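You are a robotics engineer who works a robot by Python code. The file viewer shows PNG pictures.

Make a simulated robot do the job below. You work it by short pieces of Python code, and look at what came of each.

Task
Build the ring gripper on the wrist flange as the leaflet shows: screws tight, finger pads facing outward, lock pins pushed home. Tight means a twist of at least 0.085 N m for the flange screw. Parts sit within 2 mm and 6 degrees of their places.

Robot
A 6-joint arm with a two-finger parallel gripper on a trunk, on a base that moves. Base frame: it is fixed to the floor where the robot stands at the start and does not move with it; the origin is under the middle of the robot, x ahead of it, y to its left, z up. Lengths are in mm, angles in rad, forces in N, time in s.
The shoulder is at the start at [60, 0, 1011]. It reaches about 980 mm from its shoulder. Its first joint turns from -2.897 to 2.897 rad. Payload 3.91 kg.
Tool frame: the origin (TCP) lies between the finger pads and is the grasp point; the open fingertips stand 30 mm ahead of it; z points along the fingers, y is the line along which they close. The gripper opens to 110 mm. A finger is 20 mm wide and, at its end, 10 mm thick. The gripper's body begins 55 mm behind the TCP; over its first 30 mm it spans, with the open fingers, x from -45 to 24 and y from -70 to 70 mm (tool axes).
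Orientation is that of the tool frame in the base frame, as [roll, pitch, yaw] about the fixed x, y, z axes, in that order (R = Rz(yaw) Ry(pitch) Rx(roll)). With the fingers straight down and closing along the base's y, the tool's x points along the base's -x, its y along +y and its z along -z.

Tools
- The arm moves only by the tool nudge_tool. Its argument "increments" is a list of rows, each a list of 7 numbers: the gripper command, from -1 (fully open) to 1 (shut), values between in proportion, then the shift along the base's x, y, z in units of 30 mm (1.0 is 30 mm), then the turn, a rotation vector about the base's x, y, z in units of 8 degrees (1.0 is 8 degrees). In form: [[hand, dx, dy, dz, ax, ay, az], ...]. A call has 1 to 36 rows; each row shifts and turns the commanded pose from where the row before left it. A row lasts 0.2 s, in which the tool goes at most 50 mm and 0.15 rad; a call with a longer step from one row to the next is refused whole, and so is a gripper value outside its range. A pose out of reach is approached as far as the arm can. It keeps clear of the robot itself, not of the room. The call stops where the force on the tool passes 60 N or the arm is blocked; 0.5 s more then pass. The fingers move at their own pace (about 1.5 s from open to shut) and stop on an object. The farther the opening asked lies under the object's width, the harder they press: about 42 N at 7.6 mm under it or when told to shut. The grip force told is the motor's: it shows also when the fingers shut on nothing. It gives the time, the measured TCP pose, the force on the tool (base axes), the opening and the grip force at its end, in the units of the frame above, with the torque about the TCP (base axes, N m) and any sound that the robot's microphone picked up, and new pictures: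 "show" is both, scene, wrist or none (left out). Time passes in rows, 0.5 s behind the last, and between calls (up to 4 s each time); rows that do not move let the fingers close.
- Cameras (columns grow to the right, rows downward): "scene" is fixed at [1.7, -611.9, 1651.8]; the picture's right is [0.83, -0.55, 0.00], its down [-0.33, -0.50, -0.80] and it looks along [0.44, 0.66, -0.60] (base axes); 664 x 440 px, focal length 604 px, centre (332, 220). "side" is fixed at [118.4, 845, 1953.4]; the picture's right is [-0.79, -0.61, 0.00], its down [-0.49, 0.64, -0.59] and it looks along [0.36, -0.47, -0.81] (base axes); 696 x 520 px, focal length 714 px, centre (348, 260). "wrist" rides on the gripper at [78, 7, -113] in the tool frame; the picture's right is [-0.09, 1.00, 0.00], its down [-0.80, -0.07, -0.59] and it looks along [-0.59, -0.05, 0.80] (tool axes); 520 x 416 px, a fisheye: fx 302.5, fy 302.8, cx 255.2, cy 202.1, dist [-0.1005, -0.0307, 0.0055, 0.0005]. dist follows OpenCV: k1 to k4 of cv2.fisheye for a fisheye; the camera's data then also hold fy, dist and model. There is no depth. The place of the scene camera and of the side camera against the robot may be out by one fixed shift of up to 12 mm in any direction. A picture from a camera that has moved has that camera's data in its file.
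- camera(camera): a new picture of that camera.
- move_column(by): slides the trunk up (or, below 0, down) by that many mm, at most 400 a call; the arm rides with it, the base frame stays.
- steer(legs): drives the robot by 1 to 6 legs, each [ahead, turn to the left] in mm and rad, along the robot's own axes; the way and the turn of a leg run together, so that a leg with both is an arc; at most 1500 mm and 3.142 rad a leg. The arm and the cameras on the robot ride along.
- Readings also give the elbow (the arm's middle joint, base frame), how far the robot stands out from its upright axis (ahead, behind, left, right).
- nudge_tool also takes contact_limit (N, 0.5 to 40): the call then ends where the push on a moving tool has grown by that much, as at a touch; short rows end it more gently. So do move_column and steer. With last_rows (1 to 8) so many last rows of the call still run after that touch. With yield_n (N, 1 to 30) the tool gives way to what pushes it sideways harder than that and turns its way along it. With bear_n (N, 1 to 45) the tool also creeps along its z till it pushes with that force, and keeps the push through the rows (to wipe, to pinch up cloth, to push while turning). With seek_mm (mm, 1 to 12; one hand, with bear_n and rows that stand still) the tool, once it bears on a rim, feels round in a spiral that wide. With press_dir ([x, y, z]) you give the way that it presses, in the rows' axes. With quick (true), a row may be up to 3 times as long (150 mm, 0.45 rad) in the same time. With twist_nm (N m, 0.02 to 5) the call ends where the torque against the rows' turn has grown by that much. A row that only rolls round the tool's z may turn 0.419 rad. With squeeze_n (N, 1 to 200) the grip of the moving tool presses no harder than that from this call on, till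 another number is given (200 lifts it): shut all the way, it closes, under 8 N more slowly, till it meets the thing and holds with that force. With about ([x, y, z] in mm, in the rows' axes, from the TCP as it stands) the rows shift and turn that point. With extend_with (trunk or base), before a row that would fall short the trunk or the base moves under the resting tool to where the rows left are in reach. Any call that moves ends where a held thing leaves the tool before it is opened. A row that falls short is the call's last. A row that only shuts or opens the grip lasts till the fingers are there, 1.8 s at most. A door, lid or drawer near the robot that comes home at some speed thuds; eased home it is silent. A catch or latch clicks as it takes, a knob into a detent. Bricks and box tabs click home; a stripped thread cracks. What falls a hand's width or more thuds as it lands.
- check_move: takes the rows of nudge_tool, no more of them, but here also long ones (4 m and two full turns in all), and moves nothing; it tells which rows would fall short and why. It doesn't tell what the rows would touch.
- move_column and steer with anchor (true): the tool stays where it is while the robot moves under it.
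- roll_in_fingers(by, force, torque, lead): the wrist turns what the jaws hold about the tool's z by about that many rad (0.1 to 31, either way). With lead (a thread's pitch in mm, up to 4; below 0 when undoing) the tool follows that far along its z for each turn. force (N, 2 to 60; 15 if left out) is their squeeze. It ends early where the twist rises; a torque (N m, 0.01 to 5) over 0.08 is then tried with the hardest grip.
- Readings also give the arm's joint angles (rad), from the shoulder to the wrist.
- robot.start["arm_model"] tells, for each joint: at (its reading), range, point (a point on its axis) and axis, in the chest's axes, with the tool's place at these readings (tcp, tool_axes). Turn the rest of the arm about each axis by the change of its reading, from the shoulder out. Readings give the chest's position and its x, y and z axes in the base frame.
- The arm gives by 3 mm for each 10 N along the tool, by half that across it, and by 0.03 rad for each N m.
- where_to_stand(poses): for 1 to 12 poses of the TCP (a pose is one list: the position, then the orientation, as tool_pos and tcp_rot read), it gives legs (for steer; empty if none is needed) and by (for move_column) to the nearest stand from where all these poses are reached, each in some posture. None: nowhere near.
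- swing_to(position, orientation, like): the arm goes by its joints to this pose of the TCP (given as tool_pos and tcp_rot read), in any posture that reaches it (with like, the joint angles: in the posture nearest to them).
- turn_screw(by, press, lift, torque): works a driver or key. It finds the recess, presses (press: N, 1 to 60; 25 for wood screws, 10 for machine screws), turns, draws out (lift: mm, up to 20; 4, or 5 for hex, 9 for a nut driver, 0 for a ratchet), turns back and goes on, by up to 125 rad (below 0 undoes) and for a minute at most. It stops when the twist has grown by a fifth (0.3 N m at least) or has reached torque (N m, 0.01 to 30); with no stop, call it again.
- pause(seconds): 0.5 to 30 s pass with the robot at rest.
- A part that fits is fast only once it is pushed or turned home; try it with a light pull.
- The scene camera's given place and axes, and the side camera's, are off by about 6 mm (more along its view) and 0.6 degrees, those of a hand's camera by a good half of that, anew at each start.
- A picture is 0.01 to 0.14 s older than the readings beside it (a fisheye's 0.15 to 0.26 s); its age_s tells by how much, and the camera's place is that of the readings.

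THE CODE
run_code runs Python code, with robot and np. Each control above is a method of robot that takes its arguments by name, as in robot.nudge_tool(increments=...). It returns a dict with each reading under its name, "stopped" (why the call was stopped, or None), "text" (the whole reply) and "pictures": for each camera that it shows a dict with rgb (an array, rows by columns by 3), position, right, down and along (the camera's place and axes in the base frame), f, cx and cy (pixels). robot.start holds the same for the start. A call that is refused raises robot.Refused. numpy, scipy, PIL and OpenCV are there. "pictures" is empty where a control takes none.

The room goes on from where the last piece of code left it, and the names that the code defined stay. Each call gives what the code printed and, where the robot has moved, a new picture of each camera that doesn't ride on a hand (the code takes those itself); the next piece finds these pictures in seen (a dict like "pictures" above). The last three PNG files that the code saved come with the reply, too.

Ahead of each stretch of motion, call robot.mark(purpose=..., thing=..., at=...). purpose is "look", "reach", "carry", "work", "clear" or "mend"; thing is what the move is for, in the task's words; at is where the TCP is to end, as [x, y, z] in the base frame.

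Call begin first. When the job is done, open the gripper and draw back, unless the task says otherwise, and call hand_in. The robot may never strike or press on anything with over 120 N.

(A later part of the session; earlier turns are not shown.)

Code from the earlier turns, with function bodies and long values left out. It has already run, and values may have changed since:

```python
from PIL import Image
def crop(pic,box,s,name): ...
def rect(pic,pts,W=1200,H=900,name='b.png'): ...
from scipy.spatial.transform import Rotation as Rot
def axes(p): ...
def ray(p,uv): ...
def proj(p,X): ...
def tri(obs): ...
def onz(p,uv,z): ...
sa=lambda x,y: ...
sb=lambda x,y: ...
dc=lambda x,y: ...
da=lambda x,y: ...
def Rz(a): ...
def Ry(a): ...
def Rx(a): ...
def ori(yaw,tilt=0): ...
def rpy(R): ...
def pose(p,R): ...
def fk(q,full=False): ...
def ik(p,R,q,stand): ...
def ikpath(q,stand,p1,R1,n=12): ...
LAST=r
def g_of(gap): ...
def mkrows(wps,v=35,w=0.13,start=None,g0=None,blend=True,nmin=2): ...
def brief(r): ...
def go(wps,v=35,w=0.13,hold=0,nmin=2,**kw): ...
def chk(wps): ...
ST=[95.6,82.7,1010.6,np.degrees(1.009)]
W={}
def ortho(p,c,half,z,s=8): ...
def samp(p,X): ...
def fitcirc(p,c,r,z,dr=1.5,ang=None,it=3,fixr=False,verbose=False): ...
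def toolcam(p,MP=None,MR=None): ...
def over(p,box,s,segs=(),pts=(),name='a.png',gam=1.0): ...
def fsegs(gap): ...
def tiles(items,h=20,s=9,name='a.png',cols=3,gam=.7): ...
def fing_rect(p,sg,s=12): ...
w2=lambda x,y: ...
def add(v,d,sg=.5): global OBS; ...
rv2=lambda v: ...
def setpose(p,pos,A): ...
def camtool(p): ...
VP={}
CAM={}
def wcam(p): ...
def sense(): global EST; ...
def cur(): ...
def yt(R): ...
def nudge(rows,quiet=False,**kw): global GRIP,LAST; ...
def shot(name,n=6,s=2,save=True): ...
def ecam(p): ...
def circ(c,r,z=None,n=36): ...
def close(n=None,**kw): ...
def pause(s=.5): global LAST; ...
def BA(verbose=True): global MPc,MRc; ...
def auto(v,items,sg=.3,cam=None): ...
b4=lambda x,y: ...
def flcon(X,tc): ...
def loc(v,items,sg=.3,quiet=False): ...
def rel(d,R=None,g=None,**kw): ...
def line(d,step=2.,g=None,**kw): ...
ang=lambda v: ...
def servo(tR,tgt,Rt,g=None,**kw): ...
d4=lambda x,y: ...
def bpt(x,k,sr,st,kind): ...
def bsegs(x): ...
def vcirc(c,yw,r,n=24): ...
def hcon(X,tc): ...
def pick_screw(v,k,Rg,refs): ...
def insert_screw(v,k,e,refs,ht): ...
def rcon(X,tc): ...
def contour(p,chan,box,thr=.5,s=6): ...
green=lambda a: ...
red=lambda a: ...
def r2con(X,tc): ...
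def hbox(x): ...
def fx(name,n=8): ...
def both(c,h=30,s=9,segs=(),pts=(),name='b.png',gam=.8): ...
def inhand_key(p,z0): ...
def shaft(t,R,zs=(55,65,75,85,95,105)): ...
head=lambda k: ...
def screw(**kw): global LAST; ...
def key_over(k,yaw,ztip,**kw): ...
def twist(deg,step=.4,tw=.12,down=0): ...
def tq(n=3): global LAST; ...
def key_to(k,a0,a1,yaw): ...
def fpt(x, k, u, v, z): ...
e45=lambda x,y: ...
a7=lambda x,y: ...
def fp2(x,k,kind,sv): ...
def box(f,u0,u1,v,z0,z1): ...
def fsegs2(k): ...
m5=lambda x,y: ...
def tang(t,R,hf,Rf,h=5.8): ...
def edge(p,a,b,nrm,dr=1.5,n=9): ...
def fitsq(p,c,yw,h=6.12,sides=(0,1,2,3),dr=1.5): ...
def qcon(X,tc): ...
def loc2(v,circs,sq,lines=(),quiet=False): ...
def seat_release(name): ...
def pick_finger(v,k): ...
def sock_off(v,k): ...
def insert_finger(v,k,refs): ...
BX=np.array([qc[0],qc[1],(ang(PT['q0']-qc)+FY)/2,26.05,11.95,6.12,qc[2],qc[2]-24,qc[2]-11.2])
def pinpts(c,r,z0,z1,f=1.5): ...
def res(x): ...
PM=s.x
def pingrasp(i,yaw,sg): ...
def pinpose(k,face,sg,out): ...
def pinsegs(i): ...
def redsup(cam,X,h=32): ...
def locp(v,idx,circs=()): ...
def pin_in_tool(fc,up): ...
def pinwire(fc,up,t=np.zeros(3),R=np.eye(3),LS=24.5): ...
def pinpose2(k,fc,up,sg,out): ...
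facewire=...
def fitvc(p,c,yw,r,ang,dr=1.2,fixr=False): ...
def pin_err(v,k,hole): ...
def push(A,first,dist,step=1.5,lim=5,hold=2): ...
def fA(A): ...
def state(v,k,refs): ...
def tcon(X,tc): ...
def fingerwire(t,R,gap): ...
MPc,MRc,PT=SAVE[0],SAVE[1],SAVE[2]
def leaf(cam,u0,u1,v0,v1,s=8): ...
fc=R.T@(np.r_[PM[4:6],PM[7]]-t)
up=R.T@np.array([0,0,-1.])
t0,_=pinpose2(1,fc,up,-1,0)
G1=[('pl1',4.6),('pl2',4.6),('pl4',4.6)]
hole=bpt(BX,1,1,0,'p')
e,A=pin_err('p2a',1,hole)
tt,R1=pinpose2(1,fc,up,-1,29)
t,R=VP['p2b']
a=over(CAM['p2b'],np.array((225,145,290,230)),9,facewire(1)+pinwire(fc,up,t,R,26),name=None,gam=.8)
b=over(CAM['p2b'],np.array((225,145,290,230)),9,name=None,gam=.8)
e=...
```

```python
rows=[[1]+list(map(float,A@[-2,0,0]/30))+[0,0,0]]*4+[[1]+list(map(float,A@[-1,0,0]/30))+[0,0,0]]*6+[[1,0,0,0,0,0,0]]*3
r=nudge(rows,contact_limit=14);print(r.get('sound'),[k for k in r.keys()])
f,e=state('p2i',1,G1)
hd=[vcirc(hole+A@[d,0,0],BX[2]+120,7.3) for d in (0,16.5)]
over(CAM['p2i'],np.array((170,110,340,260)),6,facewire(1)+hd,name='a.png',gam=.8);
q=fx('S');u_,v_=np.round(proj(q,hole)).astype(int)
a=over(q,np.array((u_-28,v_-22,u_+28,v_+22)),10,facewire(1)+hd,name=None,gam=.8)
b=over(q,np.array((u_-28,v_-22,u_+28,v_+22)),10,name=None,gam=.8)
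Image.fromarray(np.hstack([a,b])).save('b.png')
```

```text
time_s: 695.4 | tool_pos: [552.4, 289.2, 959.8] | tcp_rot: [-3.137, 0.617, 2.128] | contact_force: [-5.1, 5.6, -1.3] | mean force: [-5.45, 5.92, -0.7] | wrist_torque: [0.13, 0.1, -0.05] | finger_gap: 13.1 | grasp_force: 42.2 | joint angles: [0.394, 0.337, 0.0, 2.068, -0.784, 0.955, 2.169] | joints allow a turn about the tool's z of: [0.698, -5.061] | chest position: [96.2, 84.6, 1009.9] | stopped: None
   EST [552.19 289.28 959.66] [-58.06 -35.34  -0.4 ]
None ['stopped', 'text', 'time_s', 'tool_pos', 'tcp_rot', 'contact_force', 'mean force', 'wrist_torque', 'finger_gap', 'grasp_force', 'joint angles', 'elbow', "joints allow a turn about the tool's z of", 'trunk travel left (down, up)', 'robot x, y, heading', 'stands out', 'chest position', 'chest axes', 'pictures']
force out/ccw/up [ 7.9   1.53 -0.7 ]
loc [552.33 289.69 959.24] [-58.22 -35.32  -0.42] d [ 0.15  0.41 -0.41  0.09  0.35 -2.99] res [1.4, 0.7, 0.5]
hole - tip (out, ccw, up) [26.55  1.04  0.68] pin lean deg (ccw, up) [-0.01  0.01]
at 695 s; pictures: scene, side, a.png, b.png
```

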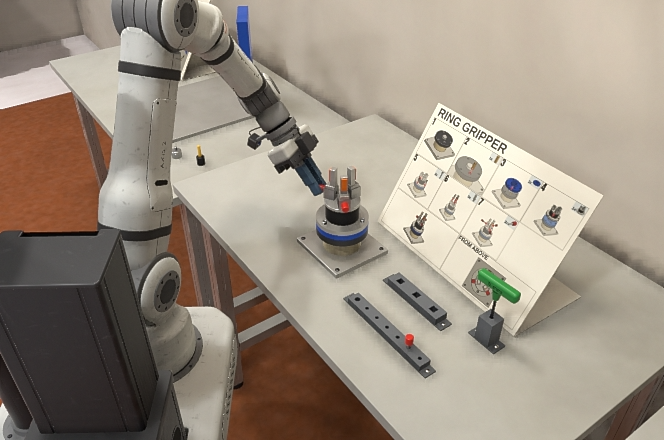

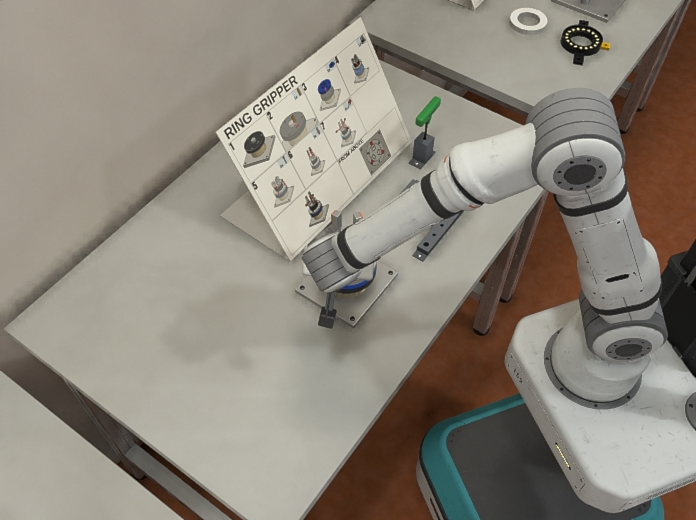

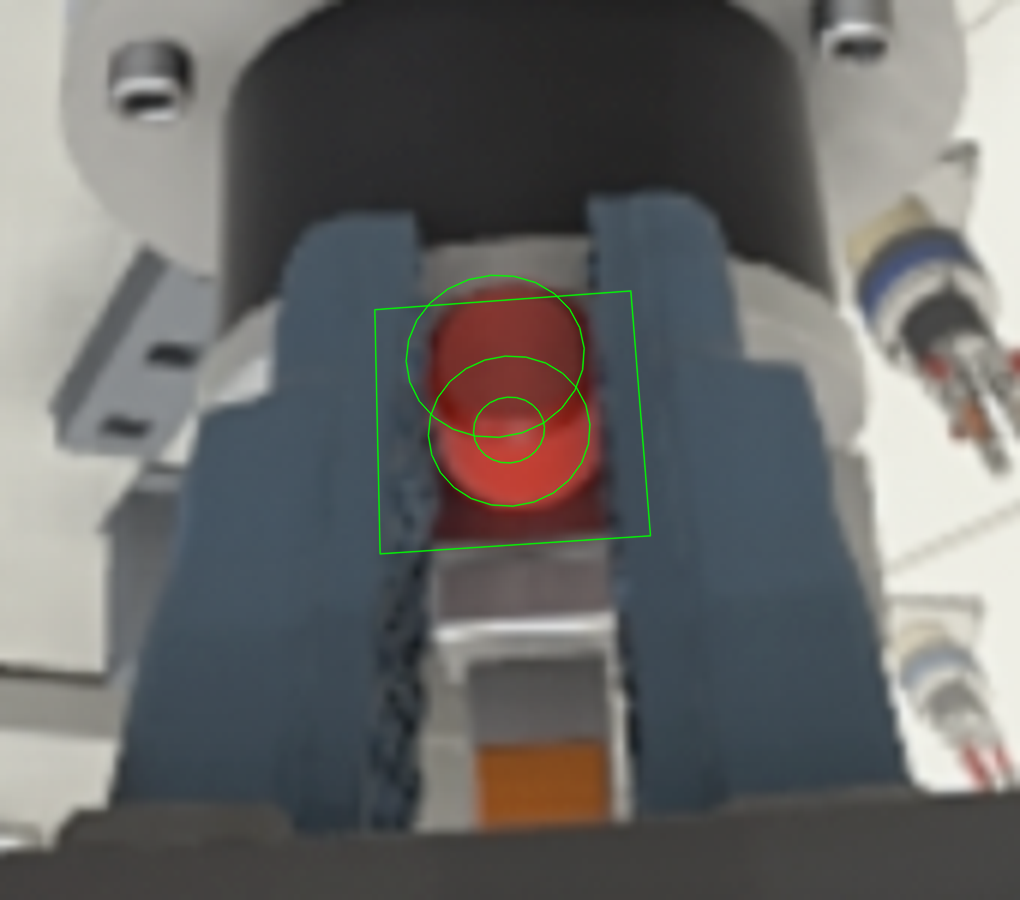

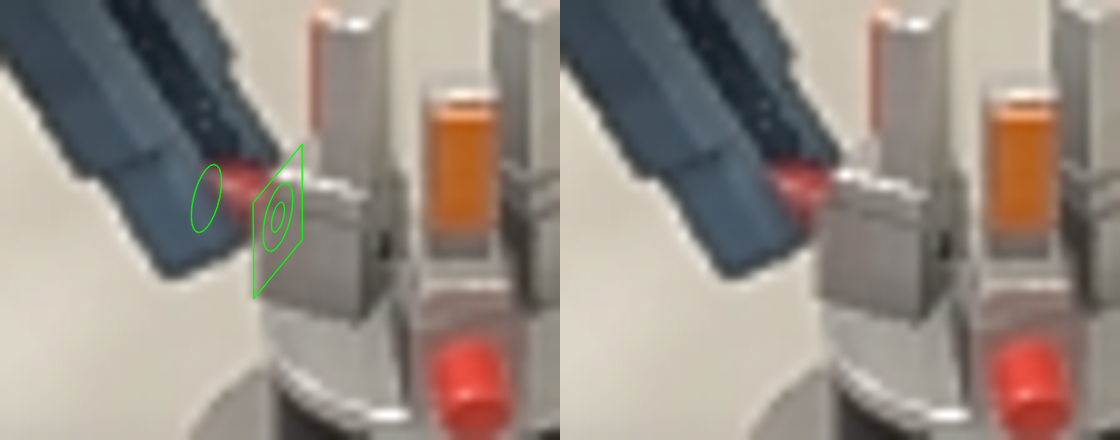

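```python
G1=[('pl1',4.6),('pl4',4.6)]
print([proj(CAM['p2i'],PT[k]) for k in ['pl1','pl2','pl3','pl4']])
crop(W['p2i'],(0,0,520,270),2,'w.png')
for G in ([('pl4',4.6)],[('pl4',4.6),('pl2',4.6)]):
    loc2('p2i',G,());pin_err('p2i',1,hole)
q=fx('S');ims=[q['rgb']]+[fx('S')['rgb'] for i in range(3)];q['rgb']=np.mean(ims,0)
u_,v_=np.round(proj(q,hole+A@[-15,0,0])).astype(int)
inner=[vcirc(hole+A@[d,0,0],BX[2]+120,3.) for d in (-24,-26)]
a=over(q,np.array((u_-18,v_-15,u_+18,v_+15)),16,hd+inner,name=None,gam=.7)
b=over(q,np.array((u_-18,v_-15,u_+18,v_+15)),16,name=None,gam=.7)
Image.fromarray(np.hstack([a,b])).save('b.png')
```

```text
[array([213.72,  -7.62]), array([168.58,  90.59]), array([273.72, 112.38]), array([345.2 ,  40.69])]
loc [551.89 289.6  959.38] [-58.02 -35.32  -0.42] d [-0.29  0.32 -0.28  0.2   0.36  0.54] res [0.2]
hole - tip (out, ccw, up) [26.39  0.81  0.55] pin lean deg (ccw, up) [-0.21  0.  ]
loc [551.59 289.76 959.54] [-58.1  -35.31  -0.41] d [-0.6   0.49 -0.12  0.34  0.42 -0.75] res [0.2, 0.3]
hole - tip (out, ccw, up) [26.09  0.57  0.39] pin lean deg (ccw, up) [-0.14 -0.  ]
at 695 s; pictures: w.png, b.png
```

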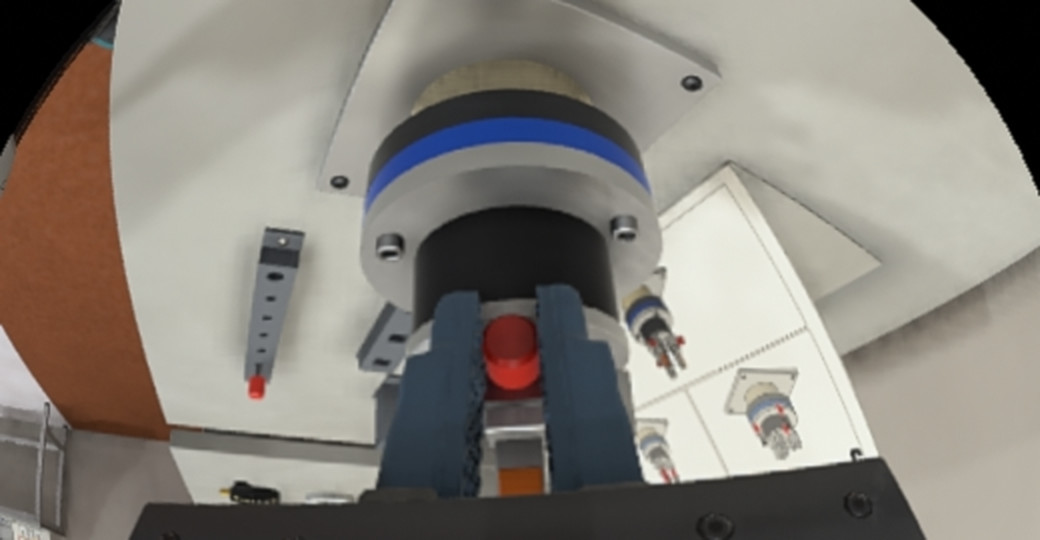

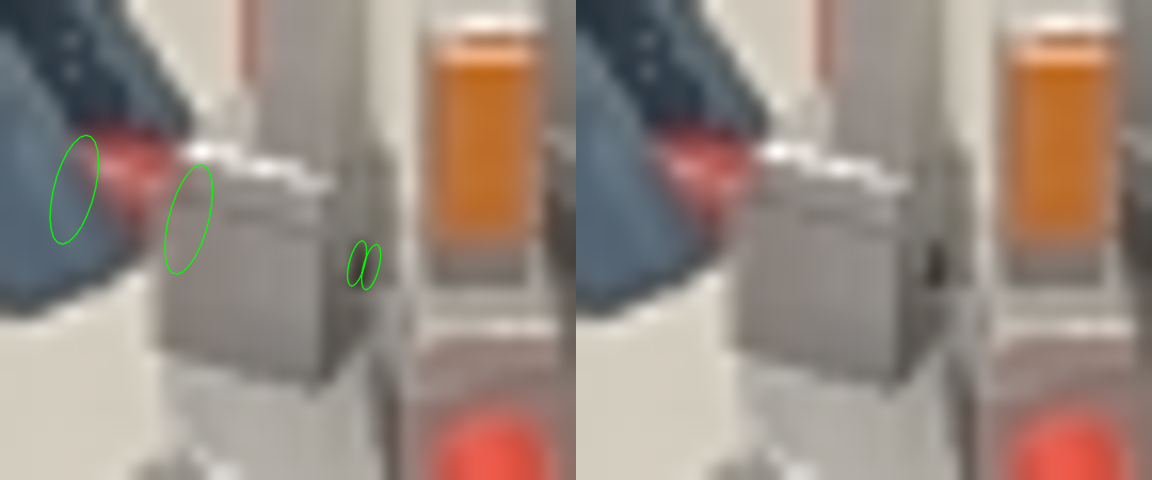

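```python
G1=[('pl2',4.6),('pl4',4.6)]
robot.mark(purpose='work',thing='lock pin',at=list(map(float,cur()[0]+A@[1,0,0])))
line(A@[3.4,0,0],step=.9,hold=4,quiet=True)
f,e=state('p2j',1,G1)
```

```text
force out/ccw/up [-0.06 -0.08 -0.03]
loc [551.09 290.26 959.61] [-58.09 -35.64  -0.32] d [-0.33  0.44 -0.37  0.39  0.33  0.17] res [0.1, 0.2]
hole - tip (out, ccw, up) [25.52  0.49  0.02] pin lean deg (ccw, up) [-0.2   0.32]
at 697 s; pictures: scene, side
```

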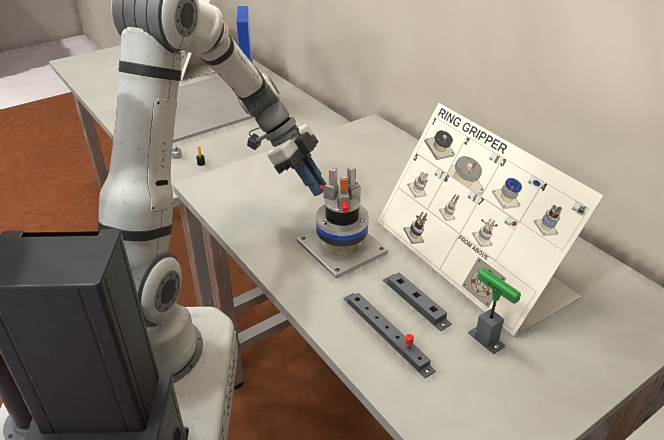

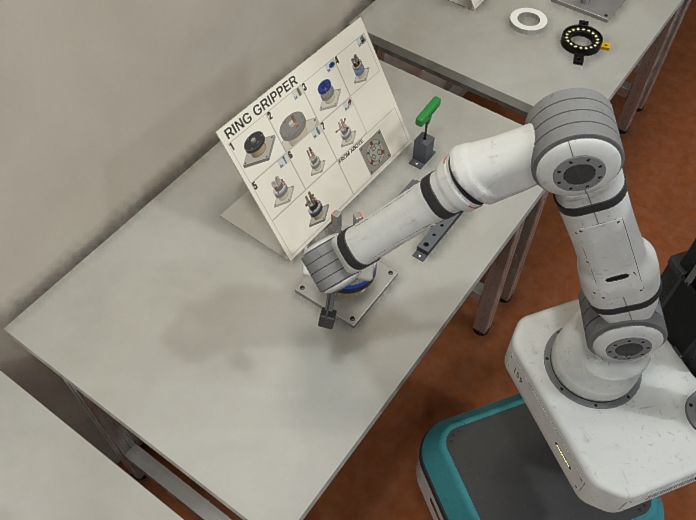

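```python
robot.mark(purpose='work',thing='lock pin',at=list(map(float,cur()[0]+A@[-1,0,0])))
r=line(A@[-11.5,-.6,-1.4],step=1.2,hold=4,contact_limit=40);print(r['text'])
f,e=state('p2k',1,G1)
a=over(CAM['p2k'],np.array((205,130,310,240)),5,facewire(1)+hd,name=None,gam=.8)
b=over(CAM['p2j'],np.array((205,130,310,240)),5,facewire(1)+hd,name=None,gam=.8)
Image.fromarray(np.hstack([a,b])).save('a.png')
```

```text
time_s: 700.1 | tool_pos: [553.0, 289.1, 960.4] | tcp_rot: [-3.136, 0.604, 2.127] | contact_force: [-17.3, 21.7, 0.0] | mean force: [-18.11, 20.81, 0.24] | wrist_torque: [0.37, 0.3, -0.09] | finger_gap: 13.1 | grasp_force: 42.0 | joint angles: [0.405, 0.335, 0.0, 2.066, -0.773, 0.946, 2.152] | joints allow a turn about the tool's z of: [0.698, -5.061] | chest position: [94.1, 85.4, 1010.8] | stopped: None
   EST [552.51 288.87 960.07] [-58.16 -34.63  -0.38]
time_s: 700.1
tool_pos: [553.0, 289.1, 960.4]
tcp_rot: [-3.136, 0.604, 2.127]
contact_force: [-17.3, 21.7, 0.0]
mean force: [-18.11, 20.81, 0.24]
wrist_torque: [0.37, 0.3, -0.09]
finger_gap: 13.1
grasp_force: 42.0
joint angles: [0.405, 0.335, 0.0, 2.066, -0.773, 0.946, 2.152]
elbow: [265.0, 230.4, 1376.7]
joints allow a turn about the tool's z of: [0.698, -5.061]
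trunk travel left (down, up): [-436.0, 174.0]
robot x, y, heading: [94.6, 84.4, 1.008]
stands out: [524.0, 260.0, 263.0, 307.0]
chest position: [94.1, 85.4, 1010.8]
chest axes: [[0.5326, 0.8464, -0.0009], [-0.8464, 0.5326, -0.0025], [-0.0016, 0.0021, 1.0]]
force out/ccw/up [27.22  4.49  0.24]
loc [552.15 288.97 959.91] [-58.14 -34.61  -0.4 ] d [-0.36  0.1  -0.16  0.03  0.37  0.12] res [0.0, 0.1]
hole - tip (out, ccw, up) [26.84  0.6   0.69] pin lean deg (ccw, up) [-0.1 -0.7]
at 700 s; pictures: scene, side, a.png
```

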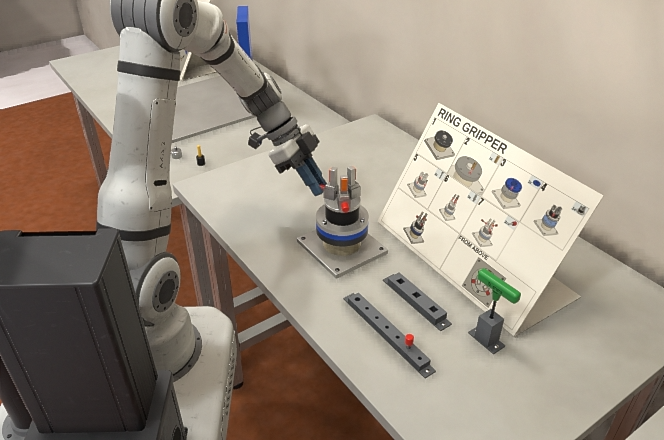

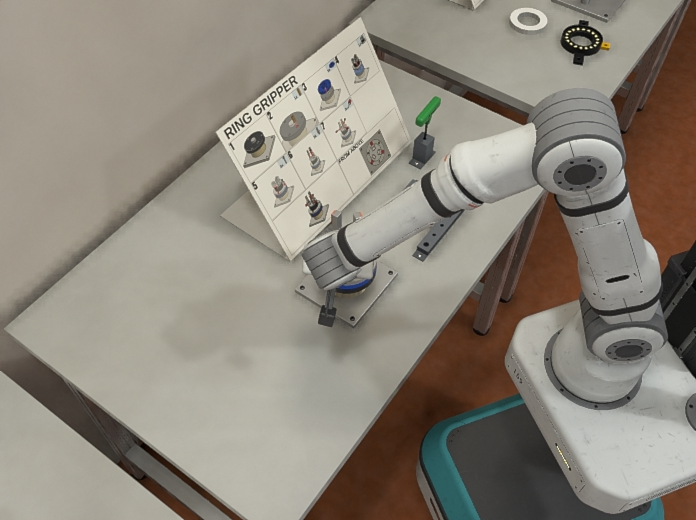

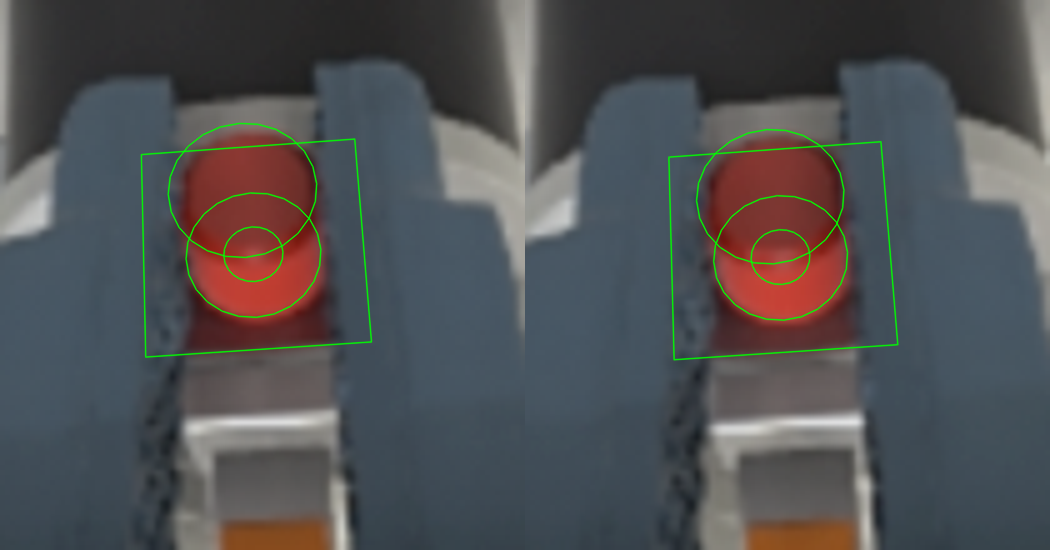

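```python
robot.mark(purpose='clear',thing='lock pin',at=list(map(float,cur()[0])))
line(A@[9.,.8,1.2],step=3,hold=3,quiet=True)
f,e=state('p2l',1,G1)
if f[0]>1.5:
    r=nudge([[g_of(21),0,0,0,0,0,0]]*3)
    shot('p2o');loc2('p2o',G1,())
    over(CAM['p2o'],np.array((170,110,340,260)),6,facewire(1)+hd,name='a.png',gam=.8);
```

```text
force out/ccw/up [ 5.52  0.45 -2.77]
loc [551.88 289.25 959.76] [-58.07 -35.22  -0.36] d [-0.4   0.4  -0.44  0.36  0.41  0.27] res [0.1, 0.2]
hole - tip (out, ccw, up) [26.65  0.62  0.27] pin lean deg (ccw, up) [-0.19 -0.1 ]
time_s: 703.0 | tool_pos: [552.8, 289.4, 959.9] | tcp_rot: [-3.138, 0.615, 2.128] | contact_force: [-0.1, 0.1, 0.3] | mean force: [0.19, -0.01, 0.13] | wrist_torque: [-0.02, -0.01, 0.0] | finger_gap: 21.2 | grasp_force: 0.0 | joint angles: [0.394, 0.337, 0.0, 2.068, -0.785, 0.955, 2.169] | joints allow a turn about the tool's z of: [0.698, -5.061] | chest position: [95.3, 82.8, 1011.6] | stopped: None
   EST [552.36 289.21 959.85] [-58.05 -35.3   -0.35]
loc [551.8  289.44 959.44] [-58.05 -35.27  -0.37] d [-0.56  0.23 -0.41  0.27  0.48 -0.19] res [0.1, 0.2]
at 703 s; pictures: scene, side, w.png, a.png
```

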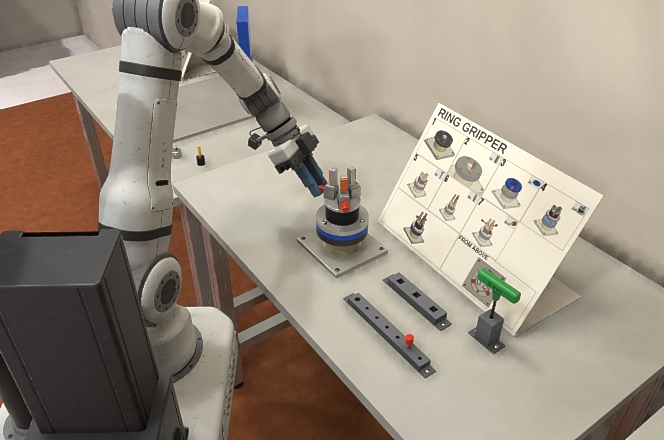

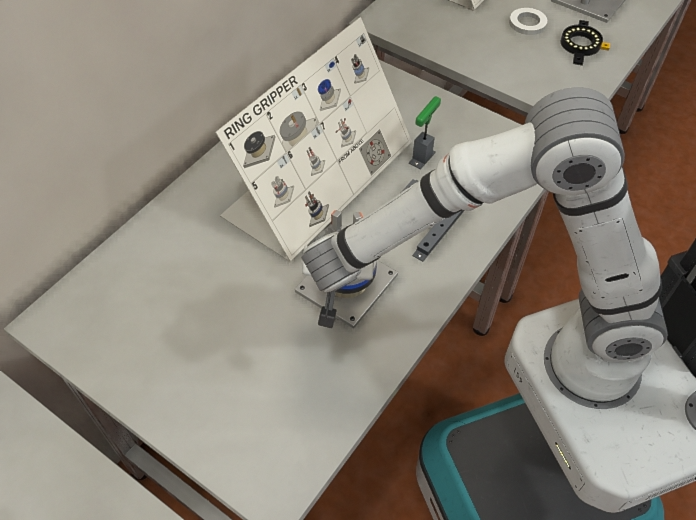

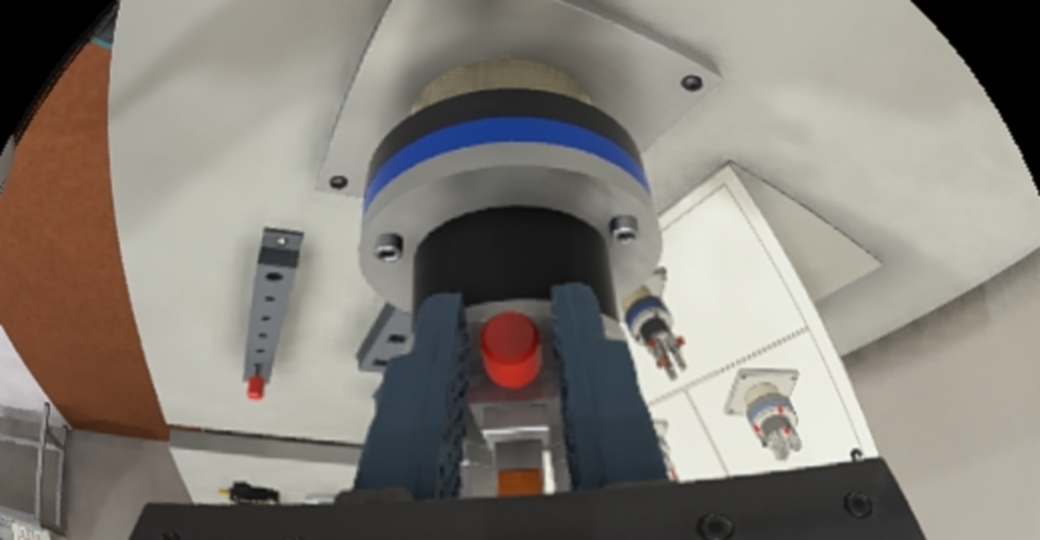

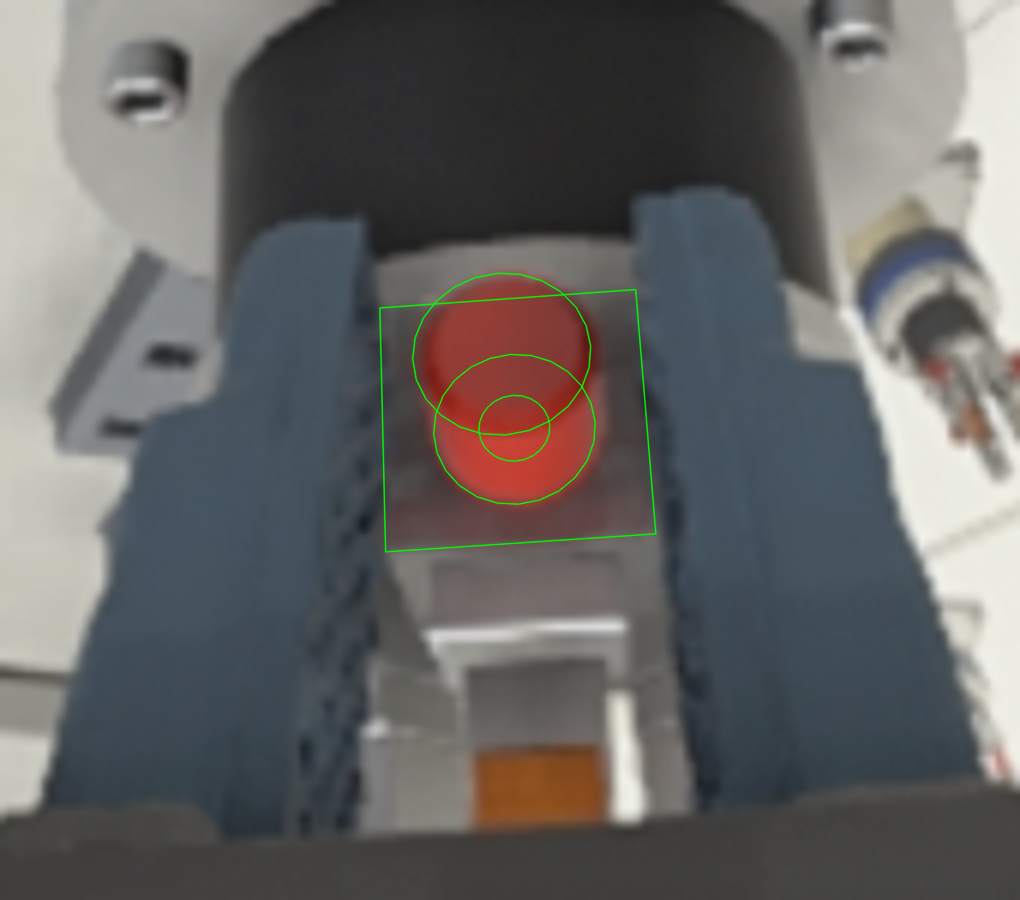

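```python
q0=np.array(LAST['joint angles']);t,R=cur()
pre=[(t+A@[24,0,9],R,g_of(22)),(np.array([480,290,990.]),ori(-52,-26),g_of(25)),(np.array([478,130,985.]),ori(-20,-5),g_of(25))]
q=q0
for p_,R_,_ in pre:
    q,e,m,s=ikpath(q,ST,p_,R_);print(p_,q,round(e,4),round(m,2),round(s,2))
qm=q
def joints(q):
    P_,RR,pts,axs=fk(q,True);H=Rz(ST[3]);return [H@x+ST[:3] for x in pts],[H@a for a in axs]
for yw in (-95,-88,-82,-75,40,45,50,55,60,70,80,92):
    tp,Rp,face,u=pingrasp(1,yw,1);tp=tp+[0,0,2.5];hov=tp-20*Rp[:,2]+[0,0,4]
    q=qm;M=9;S_=9
    for p_,R_ in [(hov+[0,0,60],ori(yw,-25)),(hov,Rp),(tp,Rp),(tp+[0,0,20],Rp)]:
        q,e,m,s=ikpath(q,ST,p_,R_);M=min(M,m);S_=min(S_,s)
    print(yw,q,round(e,4),round(M,2),round(S_,2),'wrist',joints(q)[0][4])
```

```text
[539.76 309.64 968.85] [ 0.34  0.32  0.    2.05 -0.75  1.    2.18] 0.0 0.5 0.96
[480. 290. 990.] [ 0.36  0.11  0.    2.23 -0.6   0.89  1.96] 0.0 0.34 0.89
[478. 130. 985.] [ 1.   -0.01  0.    2.32 -0.04  0.75  0.39] 0.0 0.23 0.7
-95 [ 1.08  0.56  0.    2.24 -1.32  1.01  2.72] 0.0 0.22 0.66 wrist [531.78 104.87 994.97]
-88 [ 1.08  0.53  0.    2.3  -1.46  0.96  2.77] 0.0 0.18 0.63 wrist [509.13 105.47 994.97]
-82 [ 1.09  0.51  0.    2.36 -1.59  0.93  2.81] 0.0 0.13 0.59 wrist [489.78 103.77 994.97]
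-75 [ 1.11  0.48  0.    2.42 -1.76  0.9   2.86] 0.0 0.07 0.54 wrist [467.58  99.26 994.97]
40 [ 1.94  0.57  0.    2.21  1.27  1.03 -2.71] 0.0 0.2 0.57 wrist [ 373.44 -199.26  994.97]
45 [ 1.94  0.59  0.    2.16  1.18  1.07 -2.69] 0.0 0.2 0.58 wrist [ 384.38 -211.2   994.97]
50 [ 1.93  0.61  0.    2.11  1.1   1.11 -2.68] 0.0 0.21 0.59 wrist [ 396.31 -222.14  994.97]
55 [ 1.92  0.63  0.    2.06  1.03  1.15 -2.67] 0.0 0.21 0.61 wrist [ 409.15 -231.99  994.97]
60 [ 1.91  0.65  0.    2.01  0.96  1.19 -2.66] 0.0 0.22 0.62 wrist [ 422.81 -240.69  994.97]
70 [ 1.88  0.69  0.    1.91  0.83  1.28 -2.66] 0.0 0.22 0.64 wrist [ 452.12 -254.36  994.97]
80 [ 1.85  0.73  0.    1.82  0.72  1.37 -2.68] 0.0 0.23 0.65 wrist [ 483.37 -262.74  994.97]
92 [ 1.8   0.78  0.    1.72  0.59  1.48 -2.72] 0.0 0.23 0.67 wrist [ 522.07 -265.44  994.97]
at 703 s; pictures: none, as the robot has not moved
```

```python
def boxpts(x,y,z,n=5): return np.array(np.meshgrid(np.linspace(*x,n),np.linspace(*y,n),np.linspace(*z,n))).reshape(3,-1).T
HP=np.vstack([boxpts((-14,14),(-35,35),(-55,5)),boxpts((-10,10),(-24,24),(5,30)),boxpts((-45,30),(-70,70),(-130,-55),7),boxpts((65,110),(-15,30),(-150,-100))])
def clear(q,extra=None):
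    P_,RR=fk(q);H=Rz(ST[3]);t=H@P_+ST[:3];R=H@RR;J,_=joints(q)
    X=t+(HP if extra is None else np.vstack([HP,extra]))@R.T;rad=np.zeros(len(X))
    L=np.array([t-R[:,2]*s for s in np.linspace(130,200,4)]+[J[4]+(J[2]-J[4])*s for s in np.linspace(0,1,10)]);X=np.vstack([X,L]);rad=np.r_[rad,[50]*4,[72]+[60]*9]
    r=np.linalg.norm(X[:,:2]-BX[:2],axis=1)
    d=np.min([np.hypot(np.maximum(r-rr,0),np.maximum(X[:,2]-zz,0)) for rr,zz in((56,953),(30,1000),(105,812))],0)-rad
    n=np.array([-257,0,150.]);n/=np.linalg.norm(n);dl=(X-[703,0,805])@n-rad
    dk=np.linalg.norm(X-np.c_[np.full(len(X),657),np.clip(X[:,1],-178,-93),np.clip(X[:,2],800,940)],axis=1)-rad-12
    return d.min(),dl.min(),dk.min(),(X[:,2]-rad).min()-815
def trace(wps,extra=None,n=5):
    q=np.array(LAST['joint angles']);p0,R0=cur()
    for p1,R1,_ in wps:
        rv=Rot.from_matrix(R1@R0.T).as_rotvec();M=9;S_=9;C=[]
        for s_ in np.linspace(0,1,n+1)[1:]:
            q,e,m,s=ikpath(q,ST,p0+(p1-p0)*s_,Rot.from_rotvec(rv*s_).as_matrix()@R0,n=3);M=min(M,m);S_=min(S_,s);C.append(clear(q,extra))
        print(np.round(p1),q,round(e,4),'margin %.2f sing %.2f'%(M,S_),'asm/leaf/key/rack',np.round(np.min(C,0)));p0,R0=np.array(p1,float),R1
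tp,Rp,face,u=pingrasp(1,-87,1);tp=tp+[0,0,2.5];hov=tp-20*Rp[:,2]+[0,0,4];t,R=cur()
wps=[(t+A@[22,0,9],R,g_of(22)),(np.array([495,285,990.]),ori(-60,-28),g_of(25)),(np.array([490,170,990.]),ori(-68,-20),g_of(25)),(np.array([505,20,945.]),ori(-82,-32),g_of(25)),(hov+[0,8,18],ori(-87,-50),g_of(25)),(hov,Rp,g_of(25))]
trace(wps+[(tp,Rp,0)]);chk(wps+[(tp,Rp,0)])
```

```text
[541. 308. 969.] [ 0.34  0.32  0.    2.05 -0.75  1.    2.17] 0.0 margin 0.50 sing 0.96 asm/leaf/key/rack [  0. 172. 358. 116.]
[495. 285. 990.] [ 0.37  0.16  0.    2.17 -0.6   0.96  2.07] 0.0001 margin 0.40 sing 0.96 asm/leaf/key/rack [  7. 194. 374. 127.]
[490. 170. 990.] [ 0.72  0.04  0.    2.28 -0.47  0.84  1.8 ] 0.0 margin 0.29 sing 0.84 asm/leaf/key/rack [ 14. 235. 278. 143.]
[505.  20. 945.] [ 1.03  0.19  0.    2.32 -0.88  0.75  2.11] 0.0 margin 0.24 sing 0.75 asm/leaf/key/rack [ 27. 204. 143.  99.]
[514. -38. 891.] [ 1.05  0.45  0.    2.32 -1.35  0.9   2.66] 0.0 margin 0.24 sing 0.75 asm/leaf/key/rack [ 32. 155.  93.  49.]
[514. -46. 873.] [ 1.04  0.54  0.    2.32 -1.45  0.97  2.79] 0.0001 margin 0.21 sing 0.90 asm/leaf/key/rack [ 18. 144.  90.  25.]
[515. -62. 857.] [ 1.08  0.58  0.    2.31 -1.52  0.95  2.83] 0.0 margin 0.17 sing 0.95 asm/leaf/key/rack [ 19. 135.  79.  10.]
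every row is in reach
at 703 s; pictures: scene, side
```

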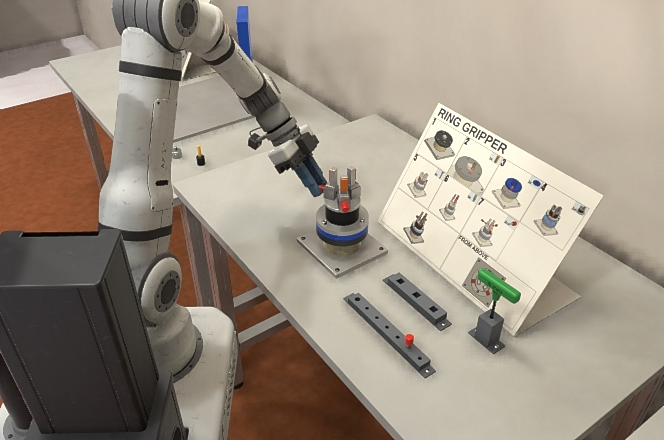

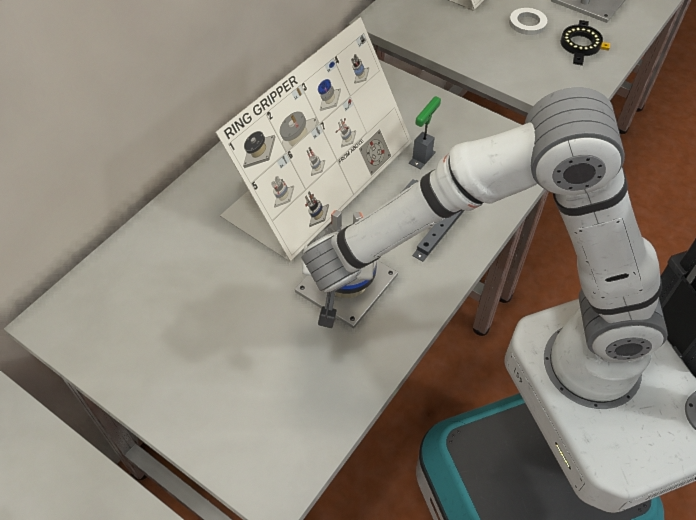

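```python
tp,Rp,face,u=pingrasp(1,-85,1);tp=tp+[0,0,2.5];hov=tp-16*Rp[:,2]+[0,0,6];t,R=cur()
wps=[(t+A@[24,0,9],R,g_of(21)),(np.array([490,292,1000.]),ori(-60,-28),g_of(25)),(np.array([482,170,1003.]),ori(-68,-20),g_of(25)),(np.array([503,15,950.]),ori(-80,-32),g_of(25)),(hov+[0,6,18],ori(-85,-50),g_of(25)),(hov,Rp,g_of(25))]
trace(wps+[(tp,Rp,0)])
robot.mark(purpose='clear',thing='lock pin',at=list(map(float,wps[0][0])))
go(wps[:1],v=12,quiet=True)
robot.mark(purpose='reach',thing='lock pin',at=list(map(float,tp)))
go(wps[1:],hold=3)
p=shot('p3h')
for k in ['r2','r4','r5','dh','sh1','sh2','sh3']: print(k,PT[k],proj(ecam(p),PT[k]))
print(list(PT))
over(ecam(p),np.array((130,40,390,260)),4,pinsegs(1),name='a.png',gam=.8);
```

```text
[540. 310. 969.] [ 0.34  0.32  0.    2.05 -0.75  1.    2.18] 0.0 margin 0.50 sing 0.96 asm/leaf/key/rack [  0. 173. 358. 116.]
[ 490.  292. 1000.] [ 0.35  0.15  0.    2.16 -0.59  1.    2.07] 0.0001 margin 0.41 sing 0.99 asm/leaf/key/rack [ 11. 197. 378. 129.]
[ 482.  170. 1003.] [ 0.71  0.    0.    2.28 -0.46  0.88  1.79] 0.0 margin 0.28 sing 0.88 asm/leaf/key/rack [ 27. 245. 283. 154.]
[503.  15. 950.] [ 1.04  0.17  0.    2.33 -0.89  0.73  2.07] 0.0 margin 0.23 sing 0.73 asm/leaf/key/rack [ 41. 209. 142. 104.]
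[513. -43. 891.] [ 1.06  0.44  0.    2.34 -1.41  0.88  2.67] 0.0 margin 0.22 sing 0.73 asm/leaf/key/rack [ 41. 158.  92.  49.]
[513. -49. 873.] [ 1.05  0.53  0.    2.34 -1.5   0.95  2.81] 0.0001 margin 0.20 sing 0.88 asm/leaf/key/rack [ 24. 146.  91.  25.]
[514. -62. 857.] [ 1.09  0.57  0.    2.33 -1.56  0.94  2.85] 0.0 margin 0.15 sing 0.94 asm/leaf/key/rack [ 25. 138.  81.  10.]
time_s: 708.0 | tool_pos: [514.3, -49.8, 869.7] | tcp_rot: [-3.139, 0.962, 1.657] | contact_force: [-0.6, -0.1, -0.2] | mean force: [-0.17, 0.05, -0.17] | wrist_torque: [-0.03, 0.0, 0.01] | finger_gap: 25.5 | grasp_force: 0.1 | joint angles: [1.051, 0.543, 0.0, 2.332, -1.506, 0.953, 2.812] | joints allow a turn about the tool's z of: [0.175, -5.76] | chest position: [96.7, 83.4, 1010.7] | stopped: None
   EST [514.1  -49.19 869.81] [-84.95 -55.1   -0.28]
r2 [609.97  91.66 803.4 ] [508.9   10.62]
r4 [614.61 -64.55 803.27] [407.86  77.54]
r5 [ 656.39 -111.11  803.33] [420.61 101.96]
dh [510.52  70.07 815.19] [ 241.32 -107.55]
sh1 [511.49  40.01 815.2 ] [242.75 -51.11]
sh2 [512.46   9.95 815.18] [244.86   8.95]
sh3 [513.42 -20.11 815.17] [246.43  50.41]
['pl1', 'pl2', 'fA', 'fB', 'fC', 'fD', 'boss', 'b1', 'b2', 'b3', 'bD', 'bC', 's1', 's2', 's3', 'h1', 'h2', 'dowel', 'sc1', 'sc2', 'sc3', 'p1', 'p2', 'p3', 'f1', 'f2', 'f3', 'k1', 'k2', 'kh', 'L1', 'L2', 'L3', 'L4', 'pl3', 'pl4', 'r1', 'r2', 'fO', 'bO', 'dh', 'hA', 'hB', 'hC', 'sh1', 'sh2', 'sh3', 'r6', 'r3', 'r4', 'r5', 'q0', 'q1', 'q2', 'tA', 'tB', 'tC']
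at 708 s; pictures: scene, side, w.png, a.png
```

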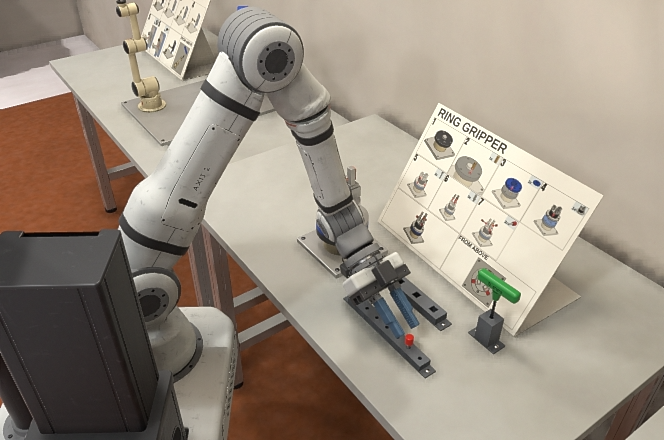

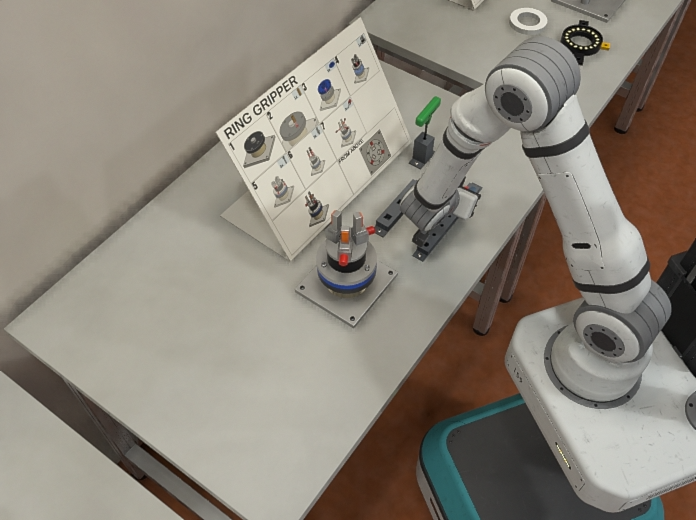

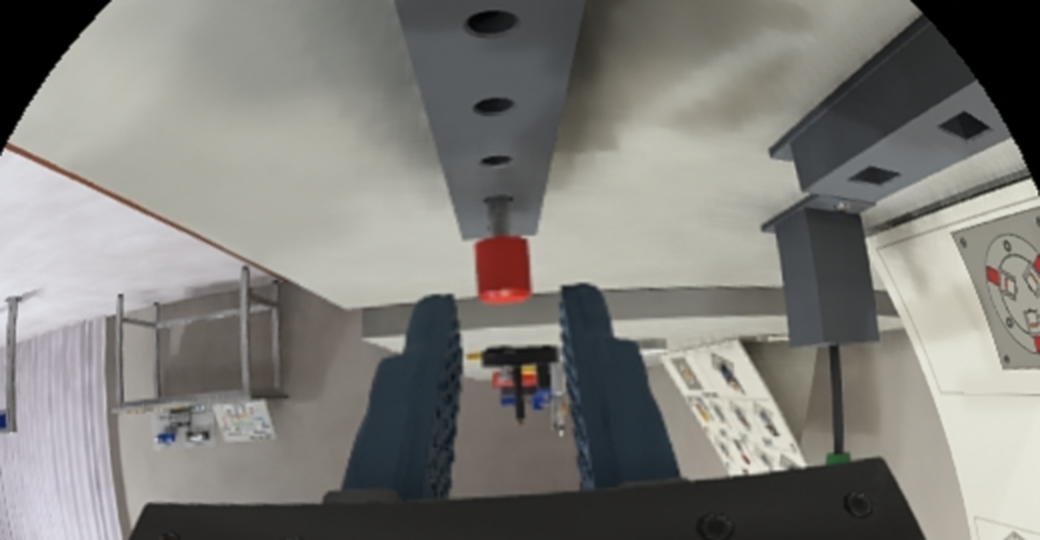

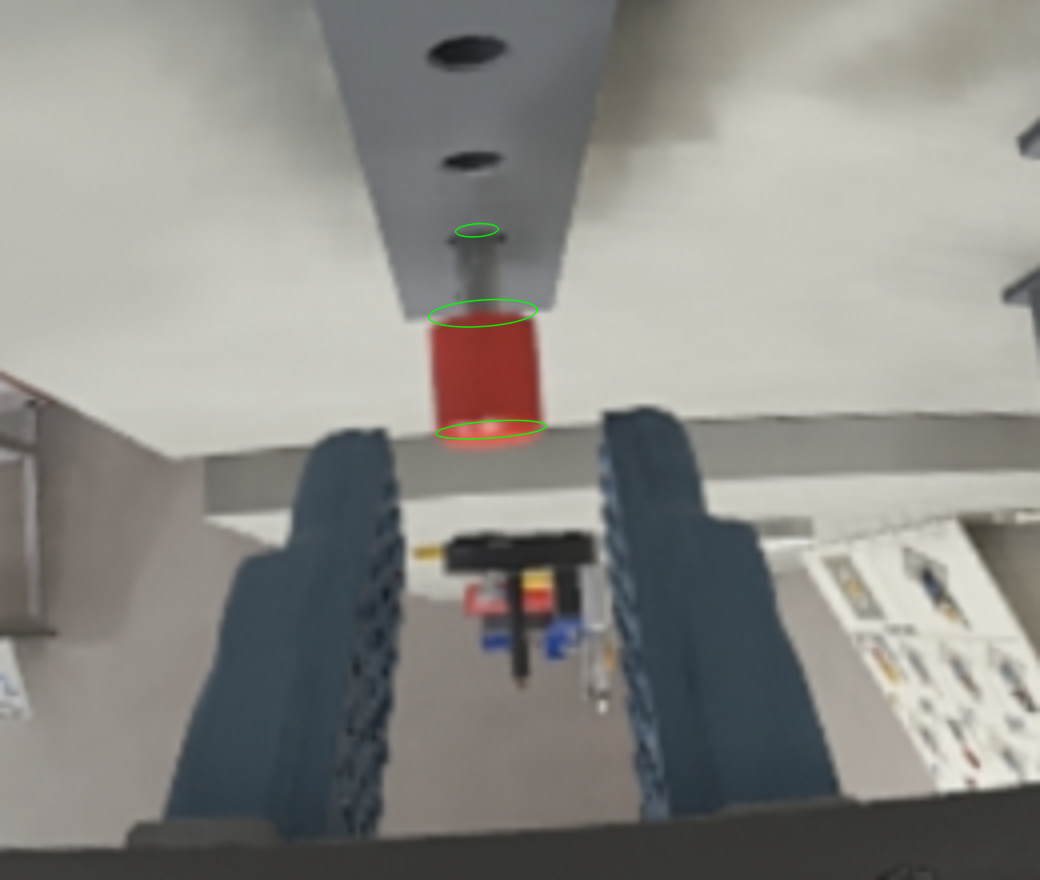

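```python
print(PM)
PT['ph1']=np.array([514.39,-50.17,815.16])
cam=ecam(W['p3h'])
for k,r_ in [('sh2',3.6),('sh3',3.6),('ph1',3.6)]:
    print(k,fitcirc(cam,PT[k]+[0,-2,0],r_,PT[k][2]),PT[k])
over(cam,np.array((205,0,295,160)),6,pinsegs(1)+[circ(PT[k],3.6,PT[k][2]) for k in ('sh2','sh3','ph1')],name='a.png',gam=.7);
hd2=[vcirc(bpt(BX,k,1,0,'p')+Rz(BX[2]+120*k)@[d,0,0],BX[2]+120*k,7.5) for d in (0,16) for k in (1,2)]
both(np.r_[BX[:2],950],h=36,s=8,segs=hd2)
```

```text
[ 514.53  -50.09  515.6   -79.99  516.59 -109.86    7.5   827.69  844.25    1.26]
sh2 (array([512.65,   8.93, 815.18]), np.float64(3.540459841382123), np.float64(0.07350593539024985)) [512.46   9.95 815.18]
sh3 (array([513.35, -21.97, 815.17]), np.float64(3.5469874919665454), np.float64(0.22458986308498963)) [513.42 -20.11 815.17]
ph1 (array([514.49, -52.47, 815.16]), np.float64(3.2748915392885967), np.float64(0.14936674526922034)) [514.39 -50.17 815.16]
S 307 155
D 310 200
at 708 s; pictures: a.png, b.png
```

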